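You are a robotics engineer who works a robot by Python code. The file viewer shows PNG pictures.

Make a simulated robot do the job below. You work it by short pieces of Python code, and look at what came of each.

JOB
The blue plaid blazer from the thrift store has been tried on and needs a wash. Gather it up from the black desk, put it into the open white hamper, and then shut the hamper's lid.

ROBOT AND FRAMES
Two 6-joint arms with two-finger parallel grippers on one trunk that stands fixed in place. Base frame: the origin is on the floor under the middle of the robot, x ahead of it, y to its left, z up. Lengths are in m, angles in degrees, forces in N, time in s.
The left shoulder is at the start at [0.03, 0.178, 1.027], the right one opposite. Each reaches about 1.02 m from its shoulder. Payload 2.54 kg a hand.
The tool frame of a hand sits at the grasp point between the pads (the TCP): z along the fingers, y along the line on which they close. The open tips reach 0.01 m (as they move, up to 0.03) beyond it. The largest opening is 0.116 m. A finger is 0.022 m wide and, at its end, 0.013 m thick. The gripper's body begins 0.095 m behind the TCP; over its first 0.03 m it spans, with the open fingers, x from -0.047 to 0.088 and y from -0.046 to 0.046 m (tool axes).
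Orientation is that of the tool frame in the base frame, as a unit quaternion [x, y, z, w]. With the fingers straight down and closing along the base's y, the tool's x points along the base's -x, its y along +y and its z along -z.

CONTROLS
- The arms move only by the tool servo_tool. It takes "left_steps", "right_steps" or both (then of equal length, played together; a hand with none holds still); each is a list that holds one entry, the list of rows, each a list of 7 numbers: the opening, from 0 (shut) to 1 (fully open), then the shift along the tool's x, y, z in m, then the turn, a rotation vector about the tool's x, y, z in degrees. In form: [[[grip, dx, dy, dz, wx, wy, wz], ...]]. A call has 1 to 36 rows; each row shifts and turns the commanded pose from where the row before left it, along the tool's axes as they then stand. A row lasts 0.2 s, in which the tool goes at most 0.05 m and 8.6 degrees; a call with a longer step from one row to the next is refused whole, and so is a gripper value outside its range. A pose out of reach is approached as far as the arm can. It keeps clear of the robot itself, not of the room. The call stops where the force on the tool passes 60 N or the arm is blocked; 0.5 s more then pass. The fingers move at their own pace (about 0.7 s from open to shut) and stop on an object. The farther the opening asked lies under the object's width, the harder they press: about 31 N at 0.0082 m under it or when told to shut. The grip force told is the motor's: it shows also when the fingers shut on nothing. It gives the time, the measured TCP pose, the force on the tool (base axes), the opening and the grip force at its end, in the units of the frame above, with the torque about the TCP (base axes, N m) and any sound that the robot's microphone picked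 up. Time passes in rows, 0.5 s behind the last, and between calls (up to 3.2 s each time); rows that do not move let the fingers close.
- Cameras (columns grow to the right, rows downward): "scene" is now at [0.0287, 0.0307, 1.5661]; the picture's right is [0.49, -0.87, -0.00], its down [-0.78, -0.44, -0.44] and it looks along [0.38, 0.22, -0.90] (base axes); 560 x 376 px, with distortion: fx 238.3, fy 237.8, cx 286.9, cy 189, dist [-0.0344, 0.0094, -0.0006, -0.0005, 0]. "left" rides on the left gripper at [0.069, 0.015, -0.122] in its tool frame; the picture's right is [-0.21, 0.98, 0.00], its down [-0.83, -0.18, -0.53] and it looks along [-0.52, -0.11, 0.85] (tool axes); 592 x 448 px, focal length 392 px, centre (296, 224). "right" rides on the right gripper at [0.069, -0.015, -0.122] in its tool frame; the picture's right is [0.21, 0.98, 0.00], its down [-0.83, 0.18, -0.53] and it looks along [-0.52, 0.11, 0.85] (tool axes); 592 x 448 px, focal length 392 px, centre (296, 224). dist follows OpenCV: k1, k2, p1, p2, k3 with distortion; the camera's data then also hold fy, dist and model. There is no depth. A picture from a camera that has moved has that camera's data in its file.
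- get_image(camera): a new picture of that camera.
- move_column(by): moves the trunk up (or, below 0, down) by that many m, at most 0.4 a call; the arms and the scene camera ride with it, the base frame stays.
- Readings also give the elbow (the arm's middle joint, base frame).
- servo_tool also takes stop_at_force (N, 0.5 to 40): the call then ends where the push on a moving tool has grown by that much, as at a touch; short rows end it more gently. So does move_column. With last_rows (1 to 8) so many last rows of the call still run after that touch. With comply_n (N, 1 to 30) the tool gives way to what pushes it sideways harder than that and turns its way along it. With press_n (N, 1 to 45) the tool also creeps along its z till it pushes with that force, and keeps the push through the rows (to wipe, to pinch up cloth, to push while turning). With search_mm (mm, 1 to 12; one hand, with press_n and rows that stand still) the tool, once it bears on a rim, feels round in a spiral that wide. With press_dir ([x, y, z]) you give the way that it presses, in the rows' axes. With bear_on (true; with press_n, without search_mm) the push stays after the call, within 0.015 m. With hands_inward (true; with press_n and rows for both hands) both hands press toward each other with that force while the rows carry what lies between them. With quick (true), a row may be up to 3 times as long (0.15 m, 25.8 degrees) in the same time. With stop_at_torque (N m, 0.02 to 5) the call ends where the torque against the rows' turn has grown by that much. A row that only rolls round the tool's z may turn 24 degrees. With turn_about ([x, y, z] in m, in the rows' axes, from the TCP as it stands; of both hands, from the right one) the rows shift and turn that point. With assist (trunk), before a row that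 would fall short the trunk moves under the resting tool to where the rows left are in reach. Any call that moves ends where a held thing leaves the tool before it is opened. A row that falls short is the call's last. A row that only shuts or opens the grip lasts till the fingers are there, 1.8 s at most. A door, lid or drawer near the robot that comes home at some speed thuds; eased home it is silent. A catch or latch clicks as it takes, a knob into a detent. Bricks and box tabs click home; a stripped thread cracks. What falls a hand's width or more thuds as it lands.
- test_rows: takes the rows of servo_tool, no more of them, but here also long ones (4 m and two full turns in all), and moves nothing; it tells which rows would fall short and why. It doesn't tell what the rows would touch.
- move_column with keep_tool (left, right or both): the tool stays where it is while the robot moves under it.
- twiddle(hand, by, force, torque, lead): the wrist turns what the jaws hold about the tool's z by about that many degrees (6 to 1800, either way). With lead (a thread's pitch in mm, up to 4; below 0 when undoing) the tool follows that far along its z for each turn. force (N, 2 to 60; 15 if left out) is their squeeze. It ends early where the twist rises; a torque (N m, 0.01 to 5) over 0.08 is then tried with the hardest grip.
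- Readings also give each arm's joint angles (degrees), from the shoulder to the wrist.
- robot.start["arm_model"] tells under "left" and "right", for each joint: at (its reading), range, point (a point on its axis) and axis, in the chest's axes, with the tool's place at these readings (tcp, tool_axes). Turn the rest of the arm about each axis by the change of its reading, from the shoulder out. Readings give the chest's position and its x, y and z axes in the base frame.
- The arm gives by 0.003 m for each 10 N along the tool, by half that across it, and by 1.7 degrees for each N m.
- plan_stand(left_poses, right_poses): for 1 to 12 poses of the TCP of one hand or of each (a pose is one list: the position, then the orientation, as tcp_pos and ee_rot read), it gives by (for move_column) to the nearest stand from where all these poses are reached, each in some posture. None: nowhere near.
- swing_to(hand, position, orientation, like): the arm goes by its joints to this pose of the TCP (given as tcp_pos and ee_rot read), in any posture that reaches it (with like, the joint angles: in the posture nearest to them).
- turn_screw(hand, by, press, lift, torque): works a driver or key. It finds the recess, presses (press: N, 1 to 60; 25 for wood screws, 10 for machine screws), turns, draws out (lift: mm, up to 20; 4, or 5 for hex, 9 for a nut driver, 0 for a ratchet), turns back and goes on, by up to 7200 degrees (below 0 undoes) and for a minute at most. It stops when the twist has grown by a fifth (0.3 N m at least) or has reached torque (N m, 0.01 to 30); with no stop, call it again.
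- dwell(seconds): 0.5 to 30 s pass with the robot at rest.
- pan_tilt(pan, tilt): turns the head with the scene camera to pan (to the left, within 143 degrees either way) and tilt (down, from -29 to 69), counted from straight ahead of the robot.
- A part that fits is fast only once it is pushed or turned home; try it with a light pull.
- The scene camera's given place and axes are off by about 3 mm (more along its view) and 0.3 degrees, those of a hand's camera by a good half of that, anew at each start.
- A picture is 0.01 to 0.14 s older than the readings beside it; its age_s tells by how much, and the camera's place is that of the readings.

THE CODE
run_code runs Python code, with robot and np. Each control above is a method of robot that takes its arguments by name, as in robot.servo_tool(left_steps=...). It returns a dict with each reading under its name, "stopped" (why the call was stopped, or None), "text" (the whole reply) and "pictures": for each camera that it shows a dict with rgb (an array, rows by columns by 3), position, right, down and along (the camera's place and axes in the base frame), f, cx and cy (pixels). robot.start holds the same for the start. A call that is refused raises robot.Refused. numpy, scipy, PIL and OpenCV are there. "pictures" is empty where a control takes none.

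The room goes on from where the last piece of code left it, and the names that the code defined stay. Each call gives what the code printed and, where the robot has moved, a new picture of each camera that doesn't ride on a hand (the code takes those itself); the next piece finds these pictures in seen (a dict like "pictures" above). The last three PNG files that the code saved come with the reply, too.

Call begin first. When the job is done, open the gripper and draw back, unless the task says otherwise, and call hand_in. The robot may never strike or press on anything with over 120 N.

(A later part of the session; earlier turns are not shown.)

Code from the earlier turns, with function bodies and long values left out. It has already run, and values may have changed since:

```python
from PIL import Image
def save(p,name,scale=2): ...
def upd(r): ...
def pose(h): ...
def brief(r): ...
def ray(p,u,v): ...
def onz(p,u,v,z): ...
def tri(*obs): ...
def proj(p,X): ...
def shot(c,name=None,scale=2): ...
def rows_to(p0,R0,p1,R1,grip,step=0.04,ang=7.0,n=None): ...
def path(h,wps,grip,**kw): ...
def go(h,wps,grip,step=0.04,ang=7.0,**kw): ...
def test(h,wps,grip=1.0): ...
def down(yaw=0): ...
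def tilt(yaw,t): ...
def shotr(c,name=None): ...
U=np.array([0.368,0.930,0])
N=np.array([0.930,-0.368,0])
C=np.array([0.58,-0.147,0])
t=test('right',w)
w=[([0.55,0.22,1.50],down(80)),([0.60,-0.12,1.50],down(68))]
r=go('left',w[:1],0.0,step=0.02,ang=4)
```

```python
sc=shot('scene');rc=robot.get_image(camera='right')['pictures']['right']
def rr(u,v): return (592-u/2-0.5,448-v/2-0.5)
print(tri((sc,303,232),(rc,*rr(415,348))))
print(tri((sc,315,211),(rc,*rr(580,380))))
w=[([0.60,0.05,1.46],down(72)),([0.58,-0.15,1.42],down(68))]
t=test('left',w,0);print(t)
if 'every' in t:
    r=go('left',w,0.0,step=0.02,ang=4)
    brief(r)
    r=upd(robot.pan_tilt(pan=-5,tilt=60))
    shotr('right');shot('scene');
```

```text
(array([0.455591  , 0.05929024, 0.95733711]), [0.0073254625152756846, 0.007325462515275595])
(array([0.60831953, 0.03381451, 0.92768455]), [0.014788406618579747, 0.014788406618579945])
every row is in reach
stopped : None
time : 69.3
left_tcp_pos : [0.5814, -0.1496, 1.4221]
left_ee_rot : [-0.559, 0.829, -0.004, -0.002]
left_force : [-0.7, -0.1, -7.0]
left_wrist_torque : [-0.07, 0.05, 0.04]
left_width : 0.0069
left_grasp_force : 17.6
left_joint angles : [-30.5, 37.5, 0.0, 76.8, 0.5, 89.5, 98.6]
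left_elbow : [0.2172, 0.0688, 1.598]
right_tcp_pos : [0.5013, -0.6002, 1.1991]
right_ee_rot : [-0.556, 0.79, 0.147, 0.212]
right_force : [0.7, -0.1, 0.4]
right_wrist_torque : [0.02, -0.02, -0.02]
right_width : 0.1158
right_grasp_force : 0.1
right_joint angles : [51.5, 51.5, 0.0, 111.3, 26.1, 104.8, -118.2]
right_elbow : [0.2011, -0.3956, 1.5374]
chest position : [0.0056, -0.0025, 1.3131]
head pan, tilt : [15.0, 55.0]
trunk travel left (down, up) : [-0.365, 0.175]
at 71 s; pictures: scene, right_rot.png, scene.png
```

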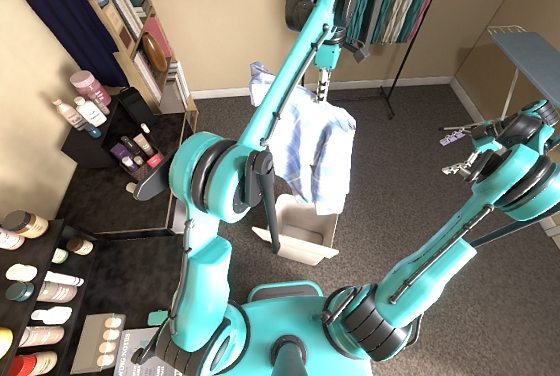

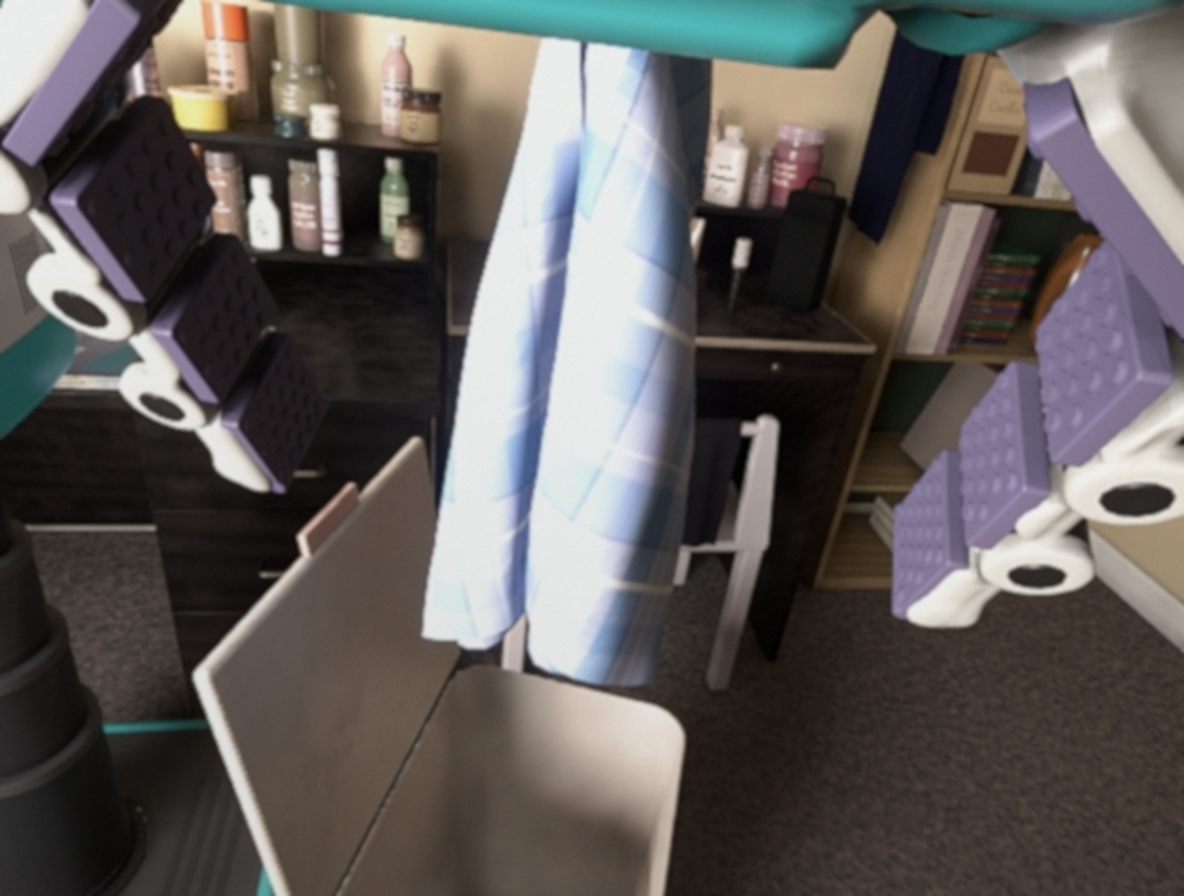

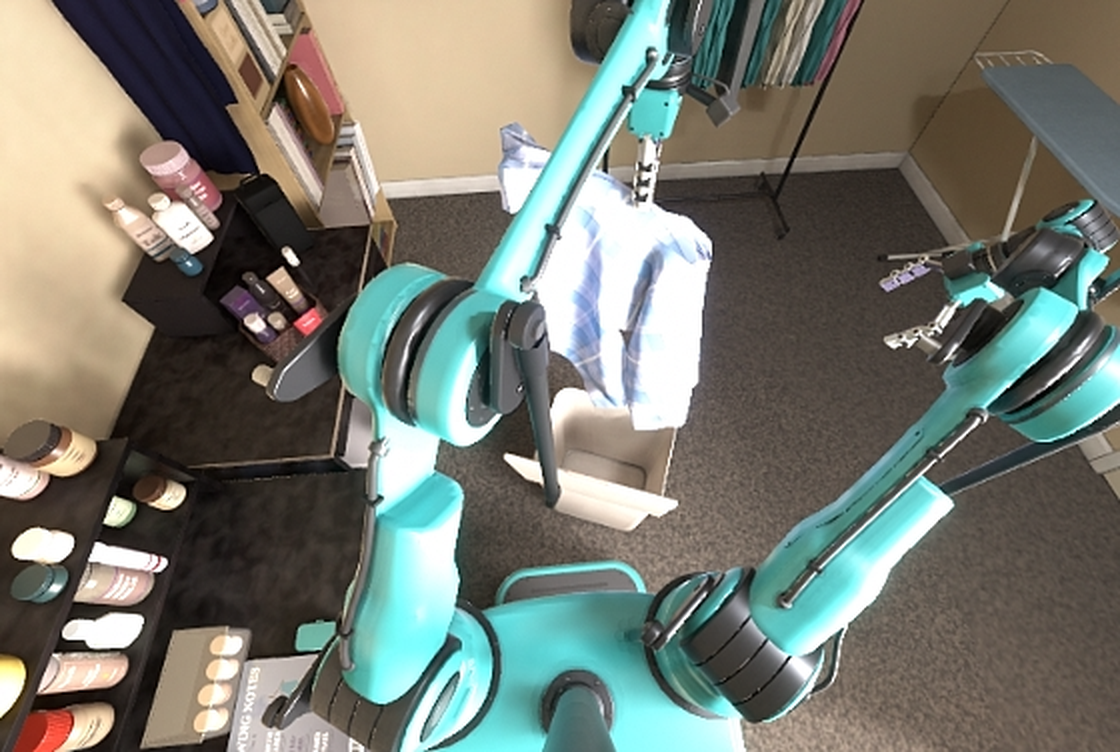

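```python
sc=robot.get_image(camera='scene')['pictures']['scene'];rc=robot.get_image(camera='right')['pictures']['right']
def hf(X): d=np.array(X)-C; return np.array([d@N,d@U,X[2]]).round(3)
X,e=tri((sc,683/2,424/2),(rc,*rr(425,636)));print(hf(X),e)
for n,(u,v),z in [('hemR',(683,424),0.87),('hemL',(636,429),0.87),('hem2',(598,405),0.87),('sleeve',(552,350),0.95),('upperR',(712,250),1.28),('collar',(502,128),1.42),('collar2',(500,195),1.35)]:
    print(n,hf(onz(sc,u/2,v/2,z)))
for (u,v) in [(425,636),(490,648),(530,660),(650,683)]: print(hf(onz(rc,*rr(u,v),0.86)))
Image.fromarray(sc['rgb'][40:280,220:400]).resize((900,1200),Image.LANCZOS).save('crop.png')
```

```text
[-0.054 -0.176  0.877] [0.0036445892411428064, 0.003644589241142829]
hemR [-0.054 -0.179  0.87 ]
hemL [-0.096 -0.079  0.87 ]
hem2 [-0.062  0.019  0.87 ]
sleeve [0.003 0.148 0.95 ]
upperR [ 0.067 -0.125  1.28 ]
collar [0.082 0.234 1.42 ]
collar2 [0.016 0.221 1.35 ]
[-0.059 -0.155  0.86 ]
[-0.01  -0.152  0.86 ]
[ 0.021 -0.154  0.86 ]
[ 0.109 -0.148  0.86 ]
at 75 s; pictures: crop.png
```

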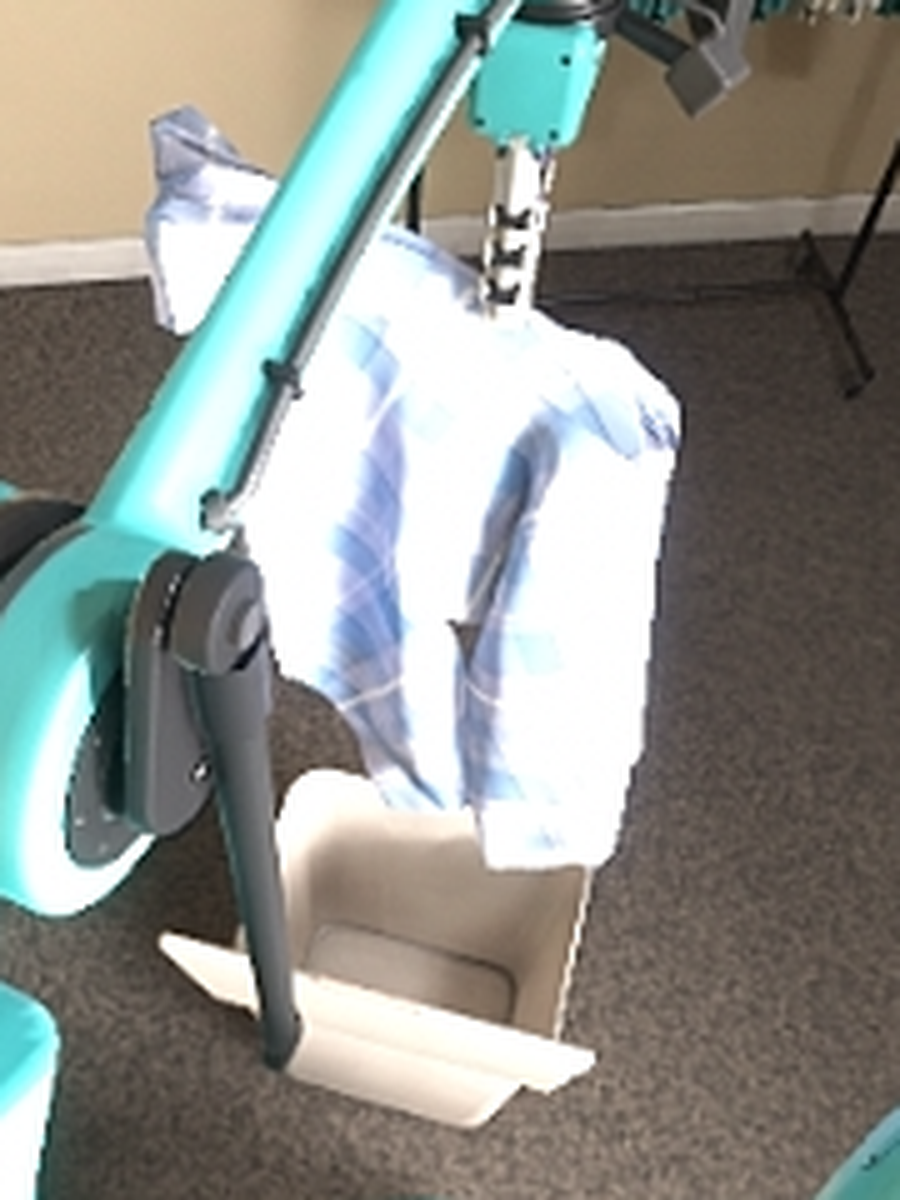

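```python
def hp(n,u,z): return C+n*N+u*U+np.array([0,0,z])
r=go('left',[(hp(0.0,0.05,1.42),down(68))],0.0,step=0.01,ang=4)
r=upd(robot.move_column(by=-0.30))
brief(r)
w=[([0.46,-0.60,1.02],tilt(68,14))]
t=test('right',w);print(t)
if 'every' in t: r=go('right',w,1.0)
rc=shotr('right');sc=shot('scene');
```

```text
stopped : None
time : 81.4
left_tcp_pos : [0.5967, -0.1006, 1.1213]
left_ee_rot : [-0.561, 0.828, 0.0, -0.001]
left_force : [-0.2, 0.2, -7.6]
left_wrist_torque : [-0.09, 0.03, 0.05]
left_width : 0.0067
left_grasp_force : 17.2
left_joint angles : [-26.0, 35.8, 0.0, 78.6, 0.1, 89.9, 94.2]
left_elbow : [0.2166, 0.0878, 1.3043]
right_tcp_pos : [0.5008, -0.6003, 0.9001]
right_ee_rot : [-0.554, 0.792, 0.147, 0.211]
right_force : [-0.4, -0.2, -0.2]
right_wrist_torque : [-0.02, 0.01, 0.02]
right_width : 0.1158
right_grasp_force : 0.1
right_joint angles : [51.5, 51.9, 0.0, 111.5, 26.1, 104.8, -118.2]
right_elbow : [0.2021, -0.399, 1.237]
chest position : [0.0048, -0.0036, 1.0181]
head pan, tilt : [-4.9, 60.1]
trunk travel left (down, up) : [-0.065, 0.475]
every row is in reach
at 84 s; pictures: scene, right_rot.png, scene.png
```

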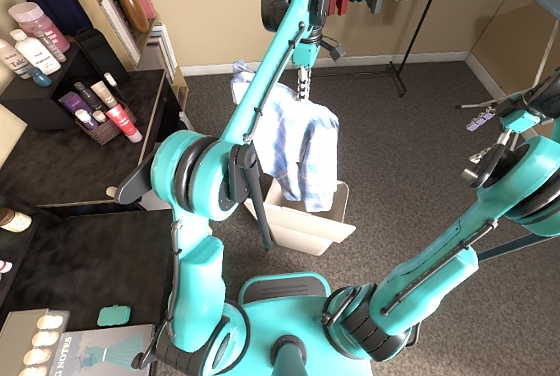

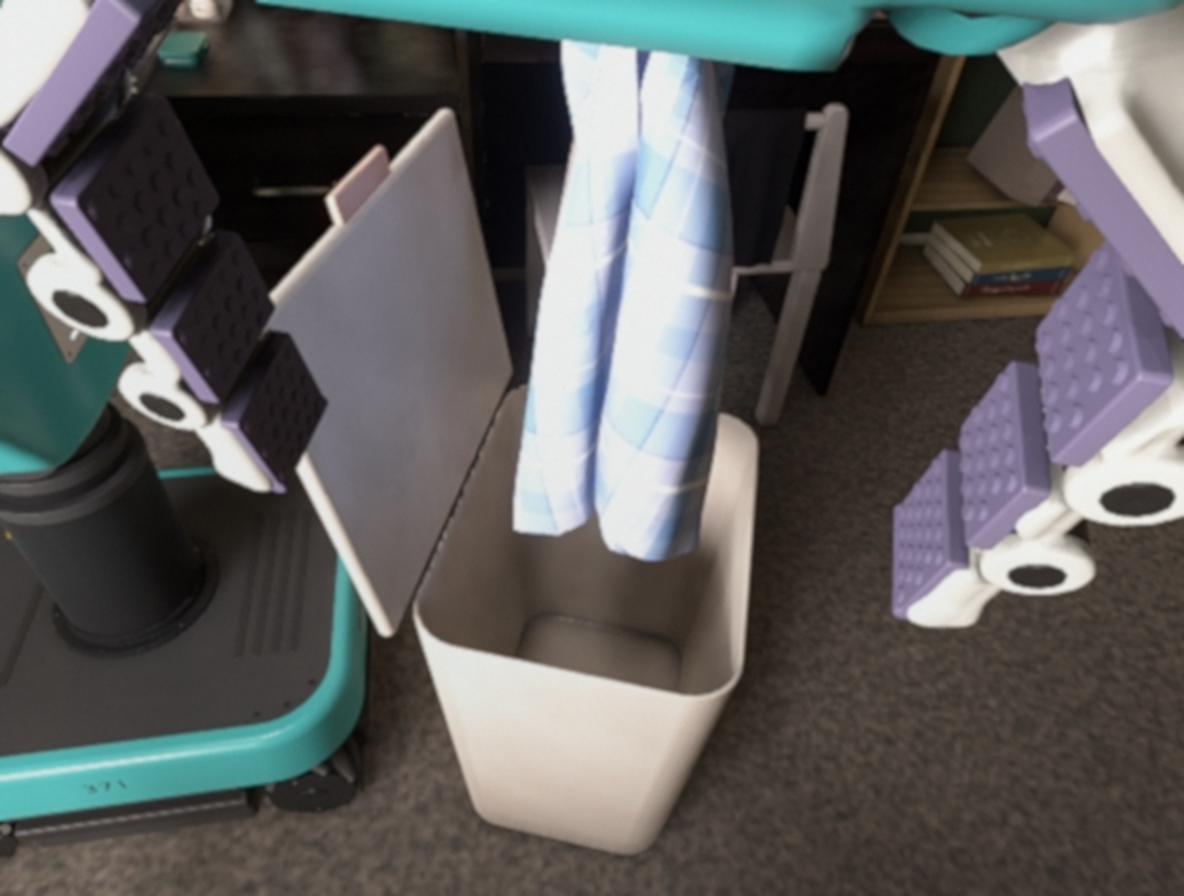

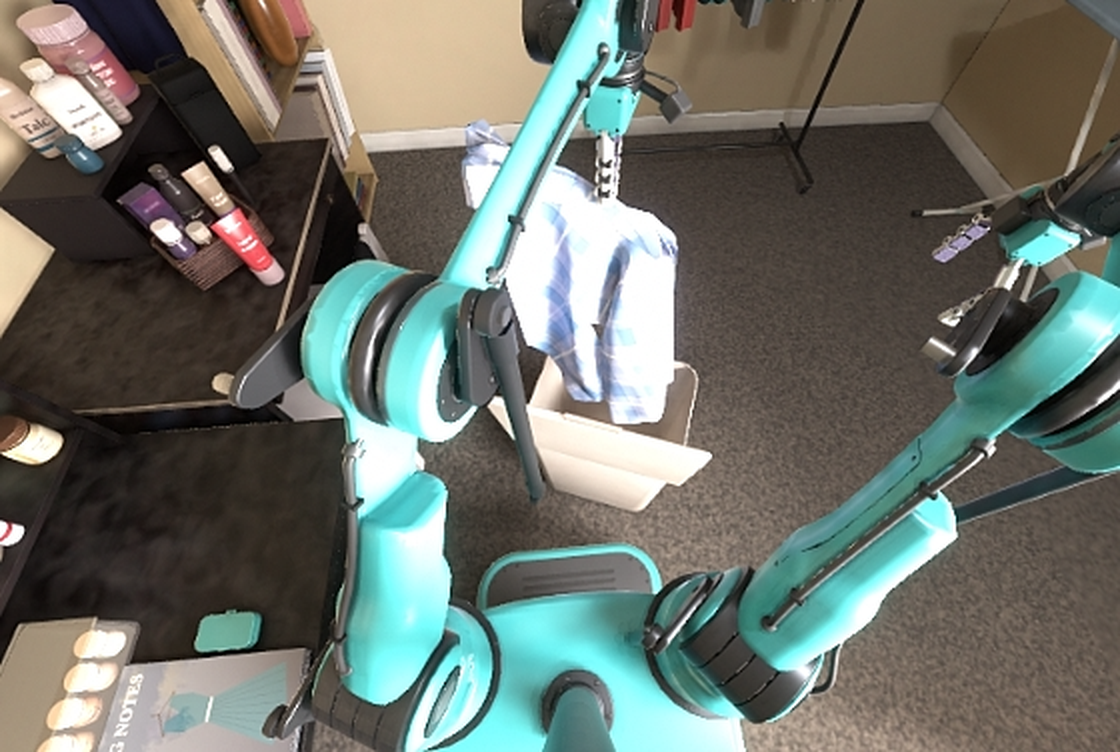

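```python
w=[(hp(0,0.045,1.02),None),(hp(0,-0.01,0.98),None),(hp(0,-0.04,0.85),None)]
t=test('left',w,0);print(t)
r=go('left',w,0.0,step=0.012)
brief(r)
rc=shotr('right');sc=shot('scene');shot('left');
```

```text
every row is in reach
stopped : None
time : 90.9
left_tcp_pos : [0.566, -0.1839, 0.8502]
left_ee_rot : [-0.561, 0.828, 0.001, 0.0]
left_force : [0.1, 0.1, -6.5]
left_wrist_torque : [-0.08, 0.03, 0.05]
left_width : 0.0067
left_grasp_force : 16.7
left_joint angles : [-33.9, 47.0, 0.0, 119.5, 0.1, 89.9, 102.1]
left_elbow : [0.2447, 0.0347, 1.2603]
right_tcp_pos : [0.459, -0.5997, 1.0212]
right_ee_rot : [-0.555, 0.822, 0.069, 0.104]
right_force : [-0.7, -0.6, -0.8]
right_wrist_torque : [-0.01, -0.03, -0.01]
right_width : 0.1158
right_grasp_force : 0.1
right_joint angles : [49.7, 34.2, 0.0, 98.6, 12.8, 96.3, -117.1]
right_elbow : [0.1594, -0.3306, 1.3085]
chest position : [0.0046, -0.0038, 1.018]
head pan, tilt : [-4.9, 60.1]
trunk travel left (down, up) : [-0.065, 0.475]
at 92 s; pictures: scene, right_rot.png, scene.png, left.png
```

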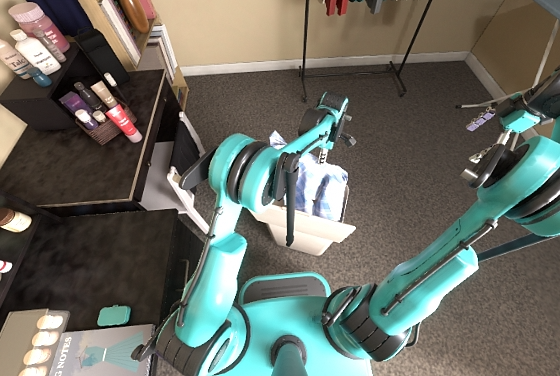

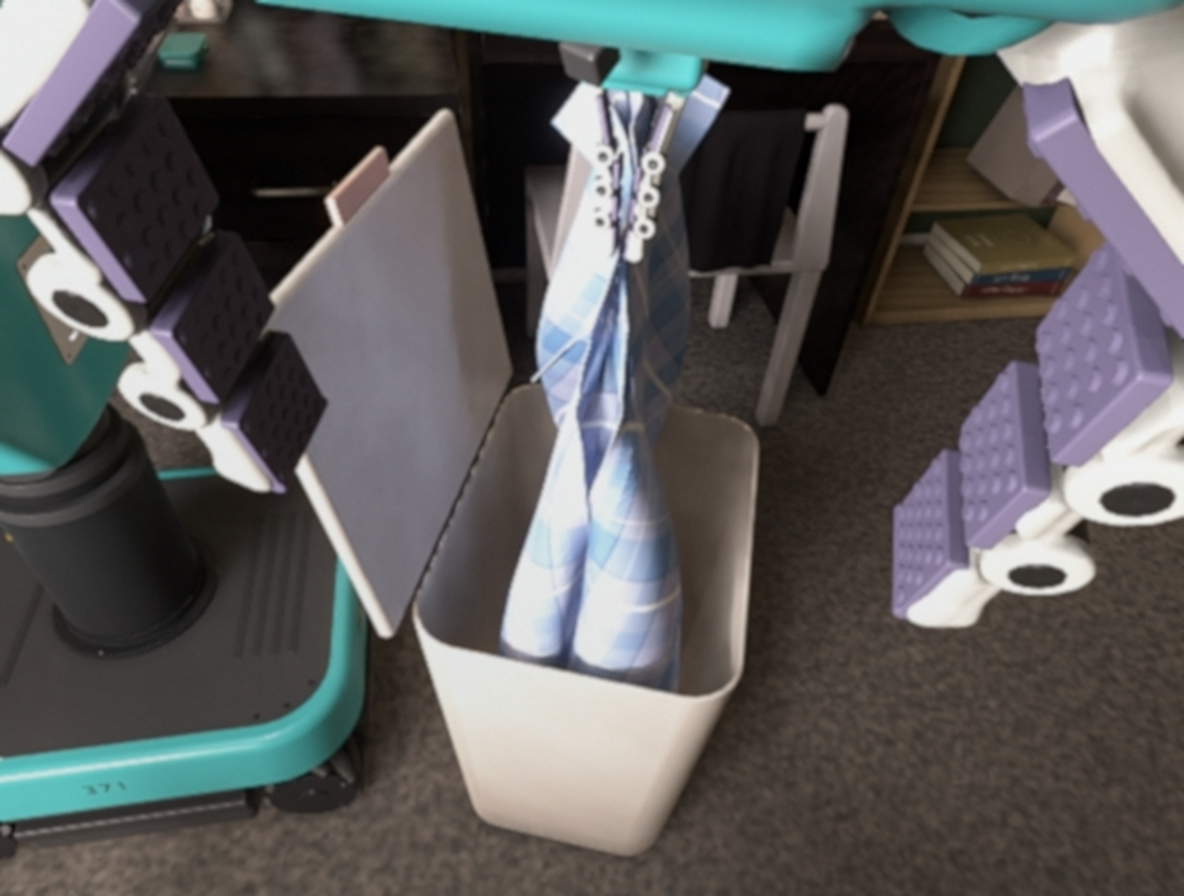

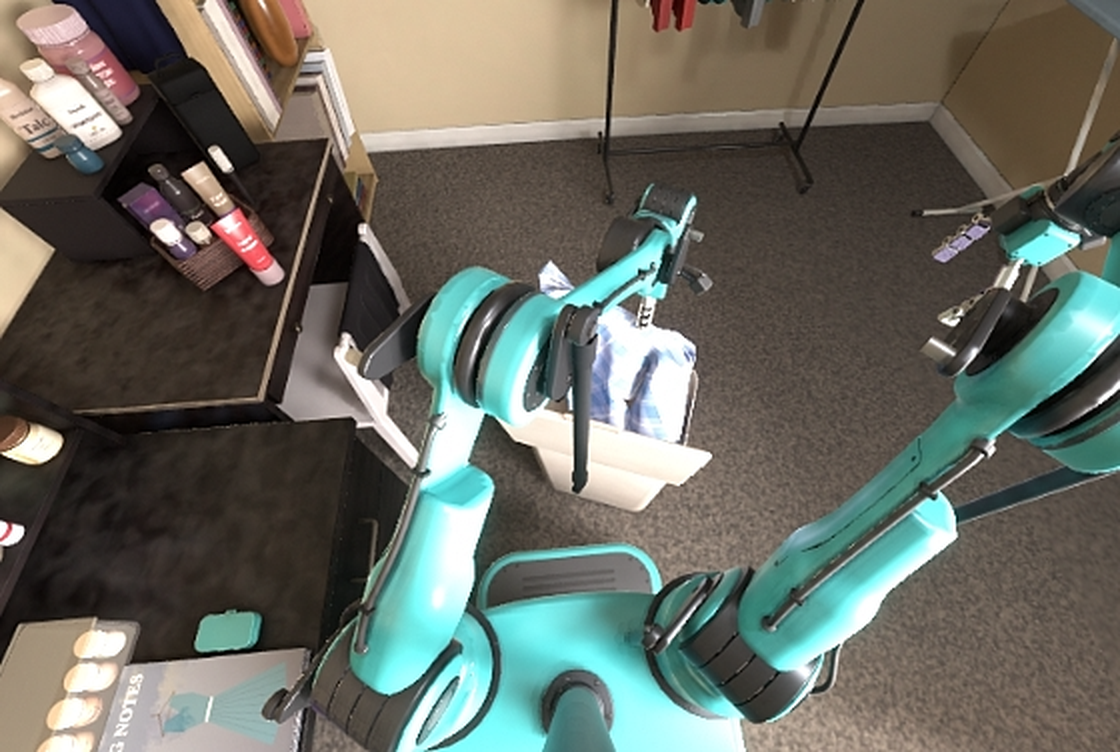

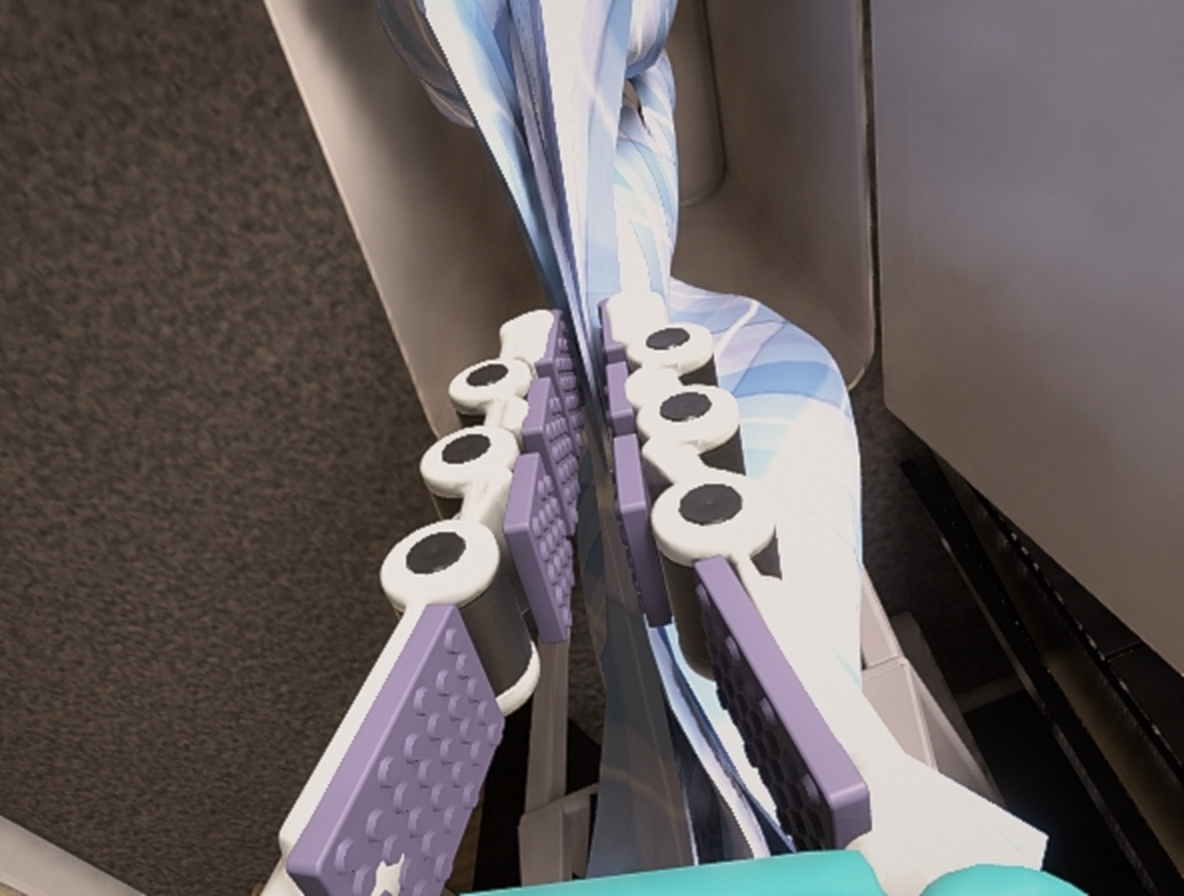

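```python
for z in [0.65,0.6,0.55,0.5,0.45]:
    print(z,test('left',[(hp(0,-0.06,z),None)],0))
r=go('left',[(hp(0,-0.06,0.72),None)],0.0,step=0.012)
brief(r)
w=[([0.36,-0.68,1.00],tilt(68,32))]
t=test('right',w);print(t)
if 'every' in t: r=go('right',w,1.0)
rc=shotr('right');shot('left');
```

```text
0.65 every row is in reach
0.6 every row is in reach
0.55 every row is in reach
0.5 left hand would fall short: row 4 (row 4: joint 2 at its end (1 is at the shoulder); short by 0.049 m and 0.0 degrees; the last pose is in reach with the trunk moved by -0.05 m; with assist the robot looks for a place from which the rows are in reach)
0.45 left hand would fall short: row 4, 5 (row 4: joint 2 at its end (1 is at the shoulder); short by 0.018 m and 0.0 degrees; no clear posture reaches the last pose from here; with assist the robot looks for a place from which the rows are in reach)
stopped : None
time : 94.4
left_tcp_pos : [0.5585, -0.2017, 0.7212]
left_ee_rot : [-0.561, 0.828, 0.001, 0.0]
left_force : [-0.5, -1.4, -7.4]
left_wrist_torque : [-0.05, 0.03, 0.02]
left_width : 0.0067
left_grasp_force : 16.6
left_joint angles : [-35.6, 60.7, 0.0, 132.9, 0.1, 89.9, 103.8]
left_elbow : [0.2796, -0.0027, 1.1927]
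right_tcp_pos : [0.459, -0.5996, 1.0213]
right_ee_rot : [-0.555, 0.822, 0.069, 0.104]
right_force : [0.1, -0.2, -0.2]
right_wrist_torque : [-0.02, -0.01, 0.02]
right_width : 0.1158
right_grasp_force : 0.0
right_joint angles : [49.7, 34.2, 0.0, 98.6, 12.8, 96.3, -117.1]
right_elbow : [0.1594, -0.3306, 1.3085]
chest position : [0.0047, -0.0039, 1.018]
head pan, tilt : [-4.9, 60.1]
trunk travel left (down, up) : [-0.065, 0.475]
every row is in reach
at 97 s; pictures: scene, right_rot.png, left.png
```

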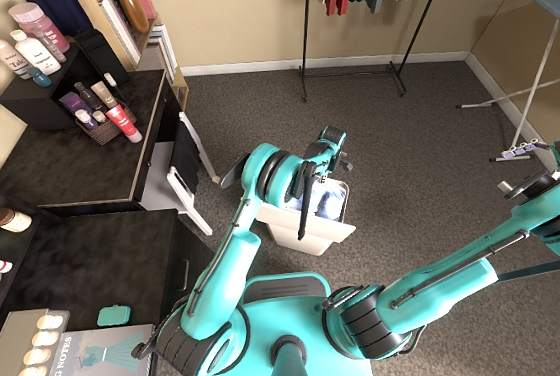

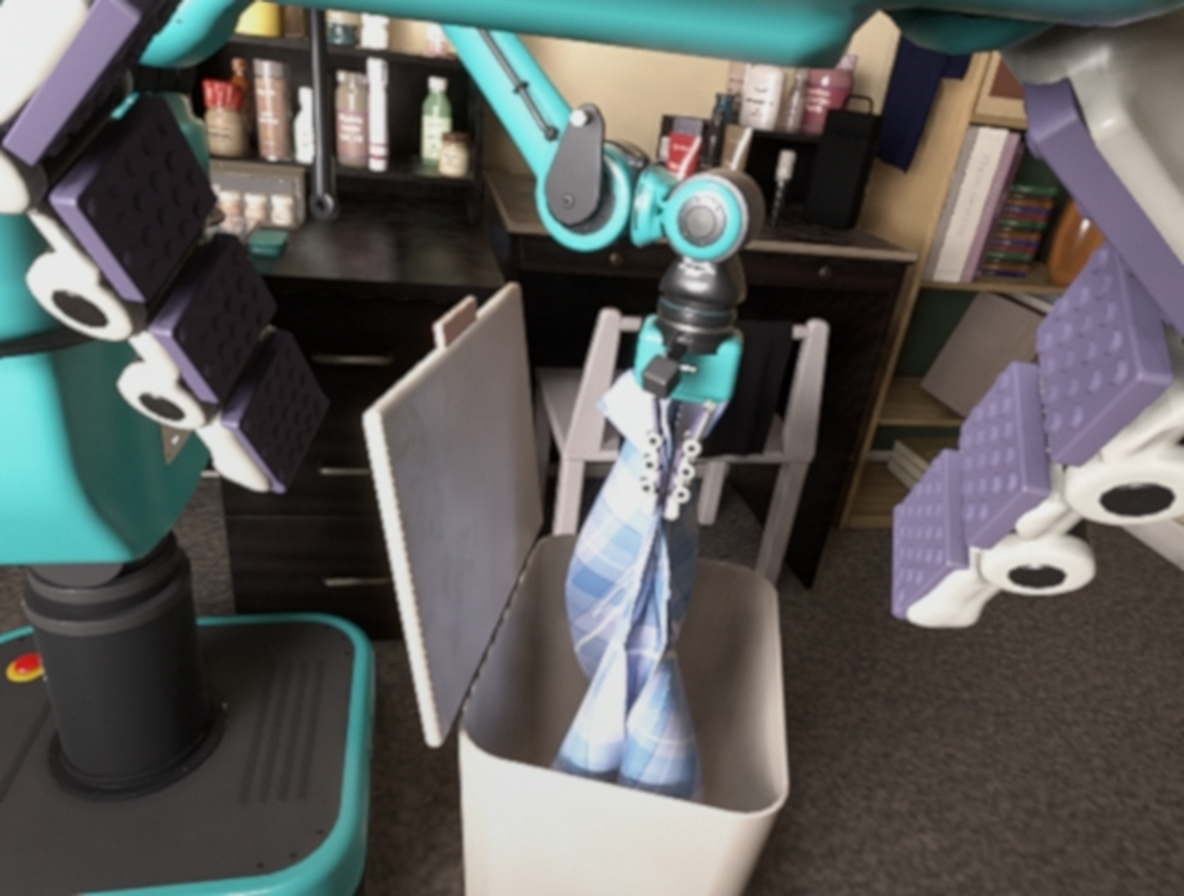

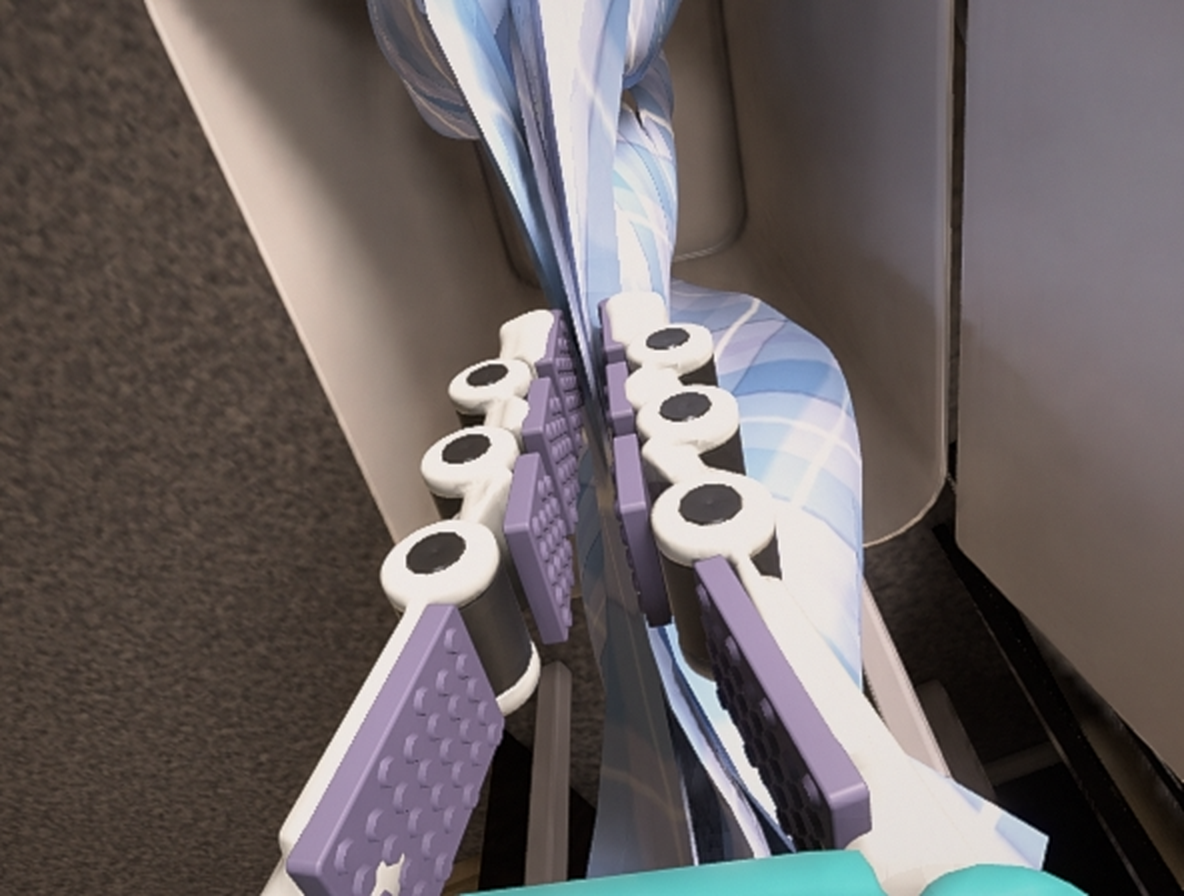

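```python
w=[(hp(0.025,-0.075,0.66),None),(hp(0.025,-0.075,0.58),None)]
t=test('left',w,0);print(t)
if 'every' in t:
    r=go('left',w,0.0,step=0.008)
brief(r)
rc=shotr('right');shot('left');
```

```text
every row is in reach
stopped : None
time : 101.7
left_tcp_pos : [0.5756, -0.227, 0.5787]
left_ee_rot : [-0.561, 0.828, 0.001, 0.0]
left_force : [-0.1, -0.4, -5.9]
left_wrist_torque : [-0.06, 0.07, 0.06]
left_width : 0.0067
left_grasp_force : 16.6
left_joint angles : [-36.5, 82.6, 0.0, 136.3, 0.1, 89.9, 104.7]
left_elbow : [0.312, -0.0283, 1.0649]
right_tcp_pos : [0.3604, -0.6791, 1.0003]
right_ee_rot : [-0.537, 0.798, 0.152, 0.228]
right_force : [-0.7, -0.9, 0.2]
right_wrist_torque : [0.01, 0.02, -0.02]
right_width : 0.1158
right_grasp_force : 0.2
right_joint angles : [65.7, 45.9, 0.0, 99.0, 24.1, 111.1, -129.3]
right_elbow : [0.1363, -0.4112, 1.2676]
chest position : [0.0042, -0.0039, 1.0172]
head pan, tilt : [-4.9, 60.1]
trunk travel left (down, up) : [-0.065, 0.475]
at 102 s; pictures: scene, right_rot.png, left.png
```

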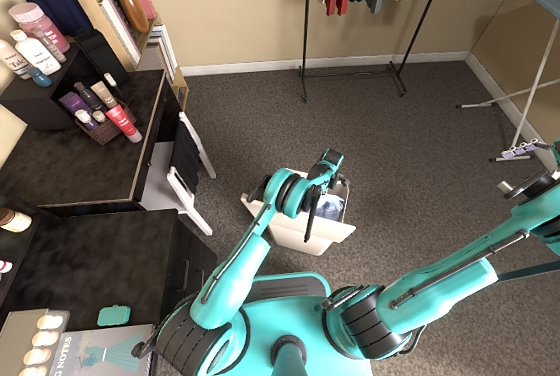

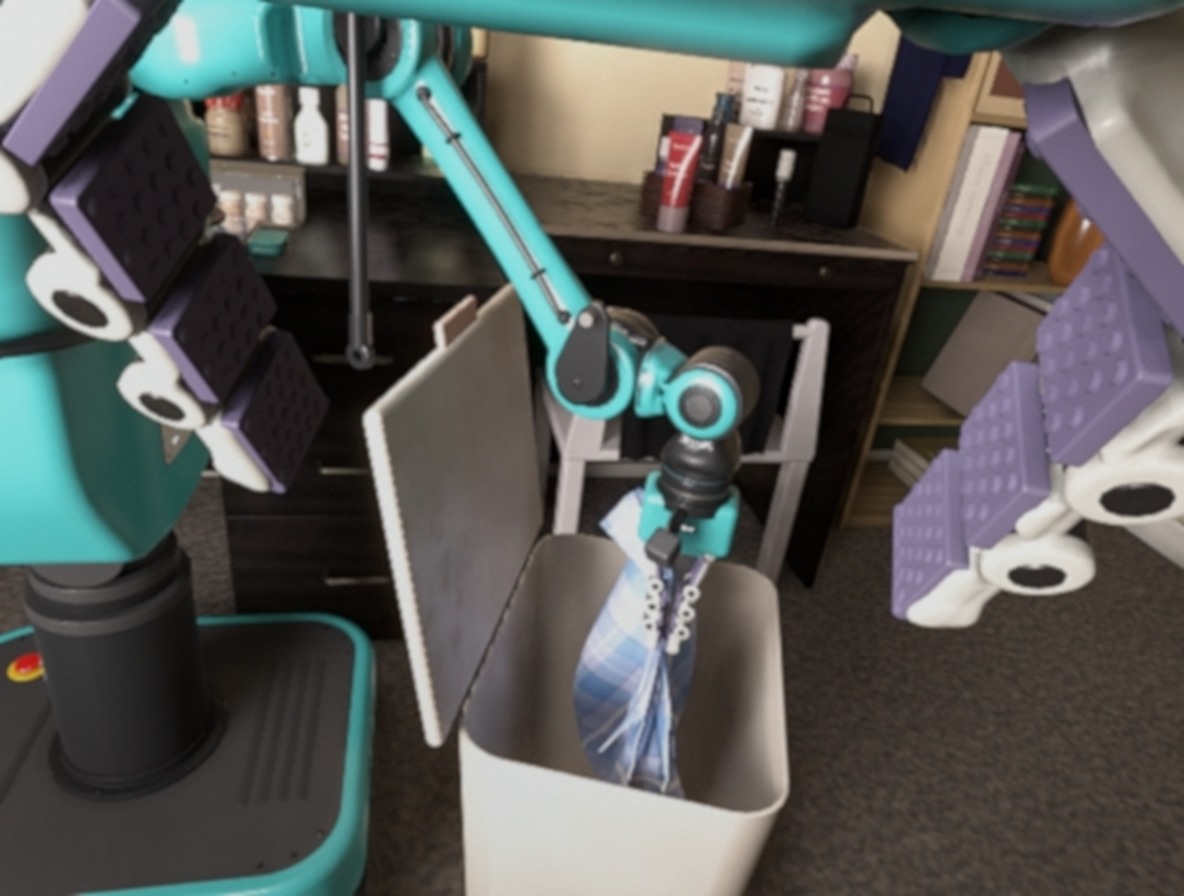

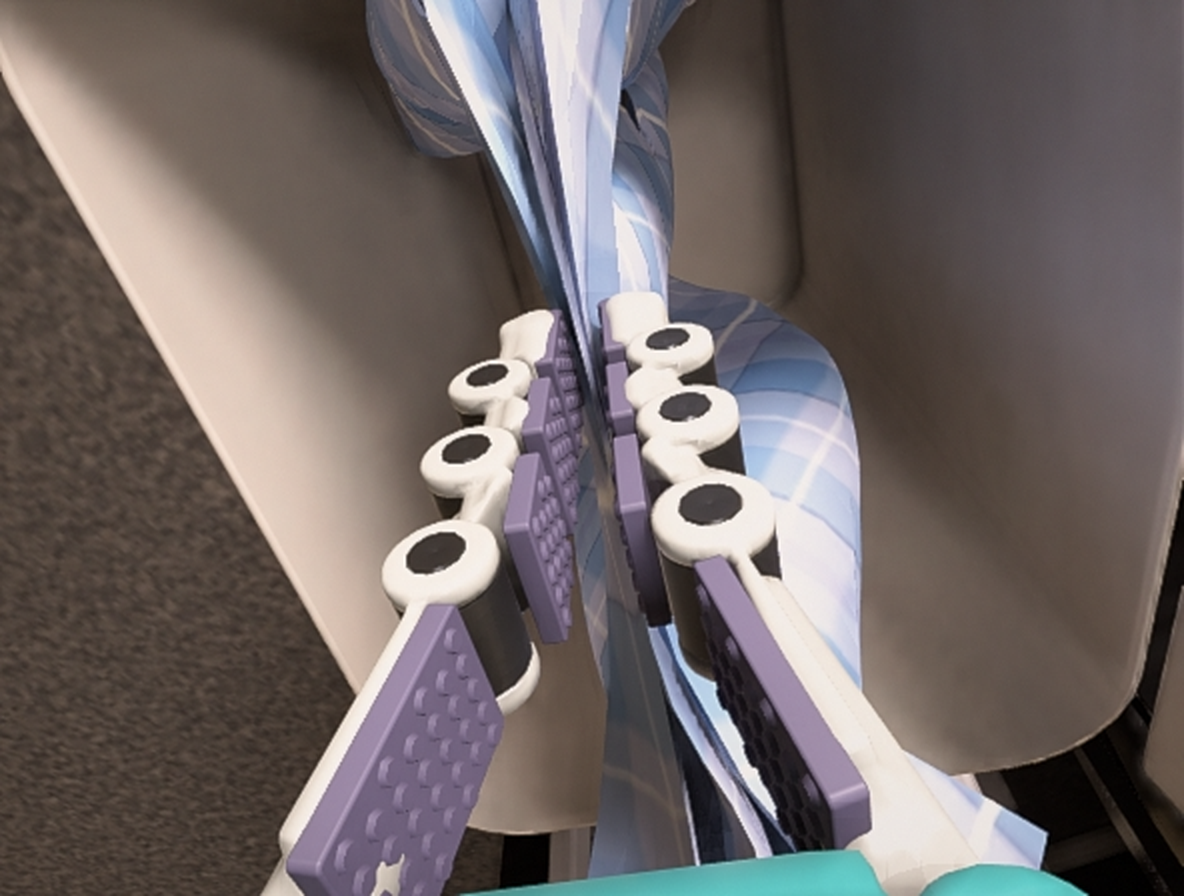

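```python
r=upd(robot.move_column(by=-0.06,stop_at_force=12))
brief(r)
rc=shotr('right');shot('left');
```

```text
stopped : None
time : 107.3
left_tcp_pos : [0.5756, -0.2253, 0.5204]
left_ee_rot : [-0.561, 0.828, 0.0, -0.001]
left_force : [1.5, -0.2, -5.9]
left_wrist_torque : [-0.08, 0.06, 0.04]
left_width : 0.0067
left_grasp_force : 16.4
left_joint angles : [-36.4, 82.7, 0.0, 136.3, 0.1, 89.8, 104.6]
left_elbow : [0.3122, -0.0319, 1.0061]
right_tcp_pos : [0.3594, -0.6799, 0.9398]
right_ee_rot : [-0.537, 0.798, 0.152, 0.228]
right_force : [1.3, -0.3, -0.1]
right_wrist_torque : [0.0, -0.03, -0.01]
right_width : 0.1158
right_grasp_force : 0.1
right_joint angles : [65.7, 46.1, 0.0, 99.0, 24.1, 111.1, -129.3]
right_elbow : [0.1318, -0.408, 1.206]
chest position : [0.0032, -0.0036, 0.9577]
head pan, tilt : [-4.9, 60.1]
trunk travel left (down, up) : [-0.005, 0.535]
at 108 s; pictures: scene, right_rot.png, left.png
```

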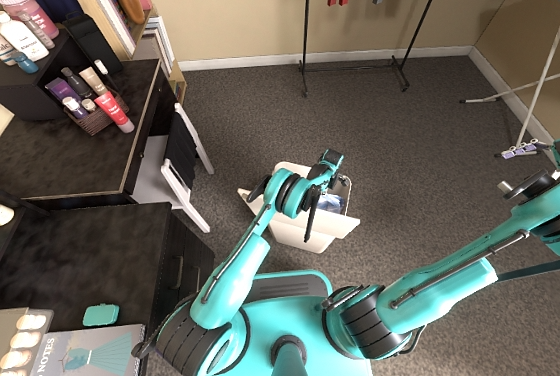

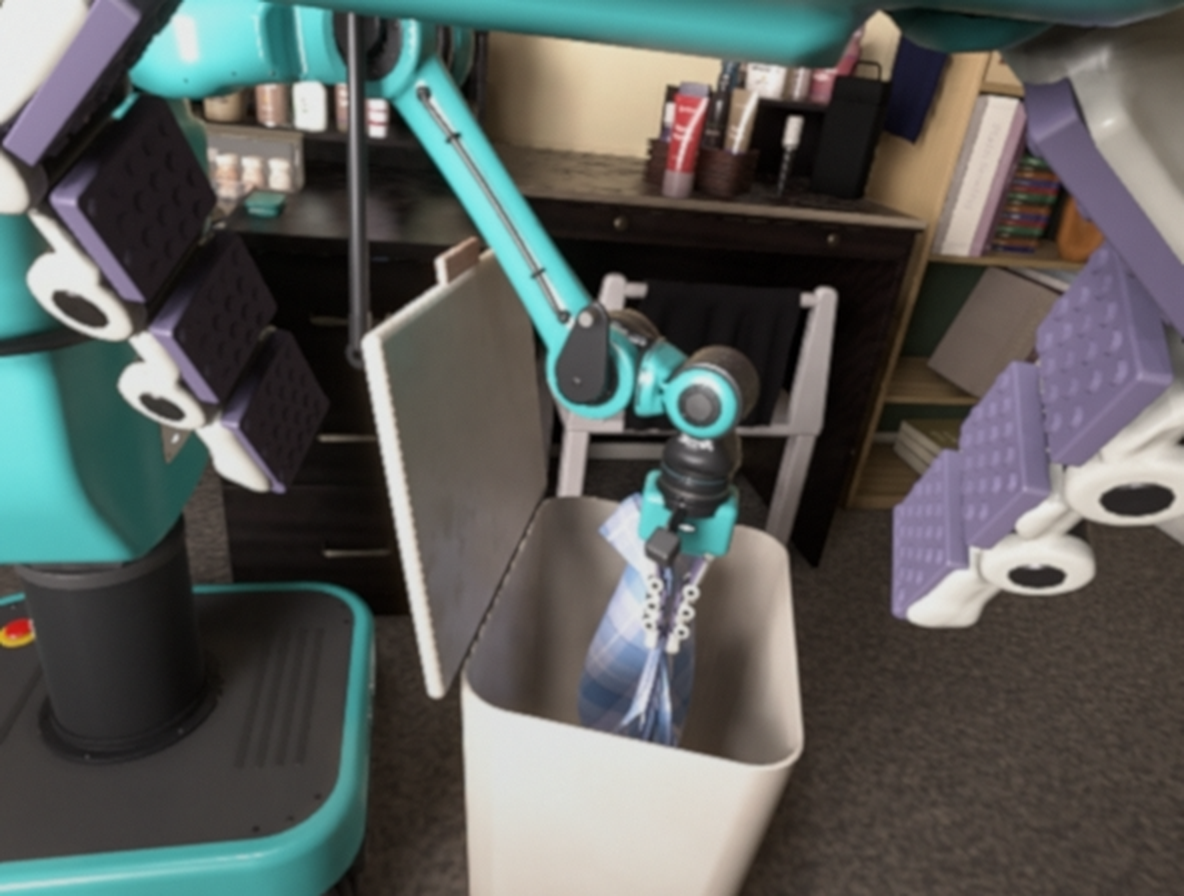

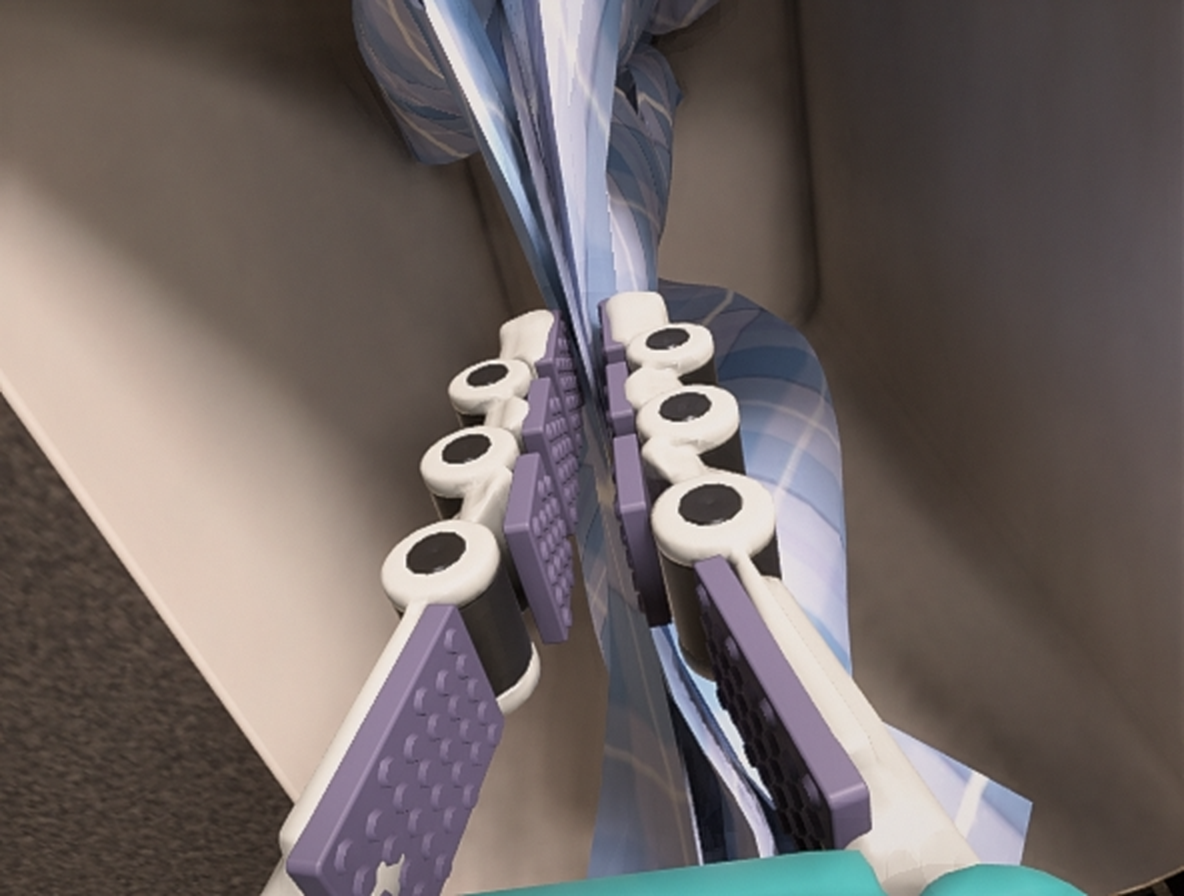

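```python
rows=[[float(g),0,0,0,0,0,0] for g in np.linspace(0.08,0.8,10)]+[[0.8,0,0,0,0,0,0]]*4
r=upd(robot.servo_tool(left_steps=[rows]))
print(r['text'])
rc=shotr('right');shot('left');
```

```text
time: 112.7
left_tcp_pos: [0.5756, -0.2258, 0.5199]
left_ee_rot: [-0.561, 0.828, 0.001, -0.002]
left_force: [0.1, -0.1, 1.2]
left_mean force: [-0.03, -0.07, -0.38]
left_wrist_torque: [-0.02, 0.0, -0.01]
left_width: 0.0926
left_grasp_force: 0.1
left_joint angles: [-36.4, 82.9, 0.0, 136.2, 0.3, 89.9, 104.6]
left_elbow: [0.3105, -0.0287, 1.0033]
right_tcp_pos: [0.3592, -0.6799, 0.9397]
right_ee_rot: [-0.537, 0.798, 0.152, 0.228]
right_force: [-0.2, 0.1, 0.4]
right_mean force: [0.14, -0.02, -0.17]
right_wrist_torque: [0.01, 0.01, -0.02]
right_width: 0.1158
right_grasp_force: 0.1
right_joint angles: [65.7, 46.1, 0.0, 99.1, 24.1, 111.1, -129.2]
right_elbow: [0.1354, -0.4093, 1.2039]
left joints allow a turn about the tool's z of: [270.0, -60.0]
trunk travel left (down, up): [-0.005, 0.535]
chest position: [0.0028, -0.0035, 0.9577]
chest axes: [[1.0, 0.0, -0.0028], [0.0, 1.0, 0.0031], [0.0028, -0.0031, 1.0]]
head pan, tilt: [-4.9, 60.1]
at 113 s; pictures: scene, right_rot.png, left.png
```

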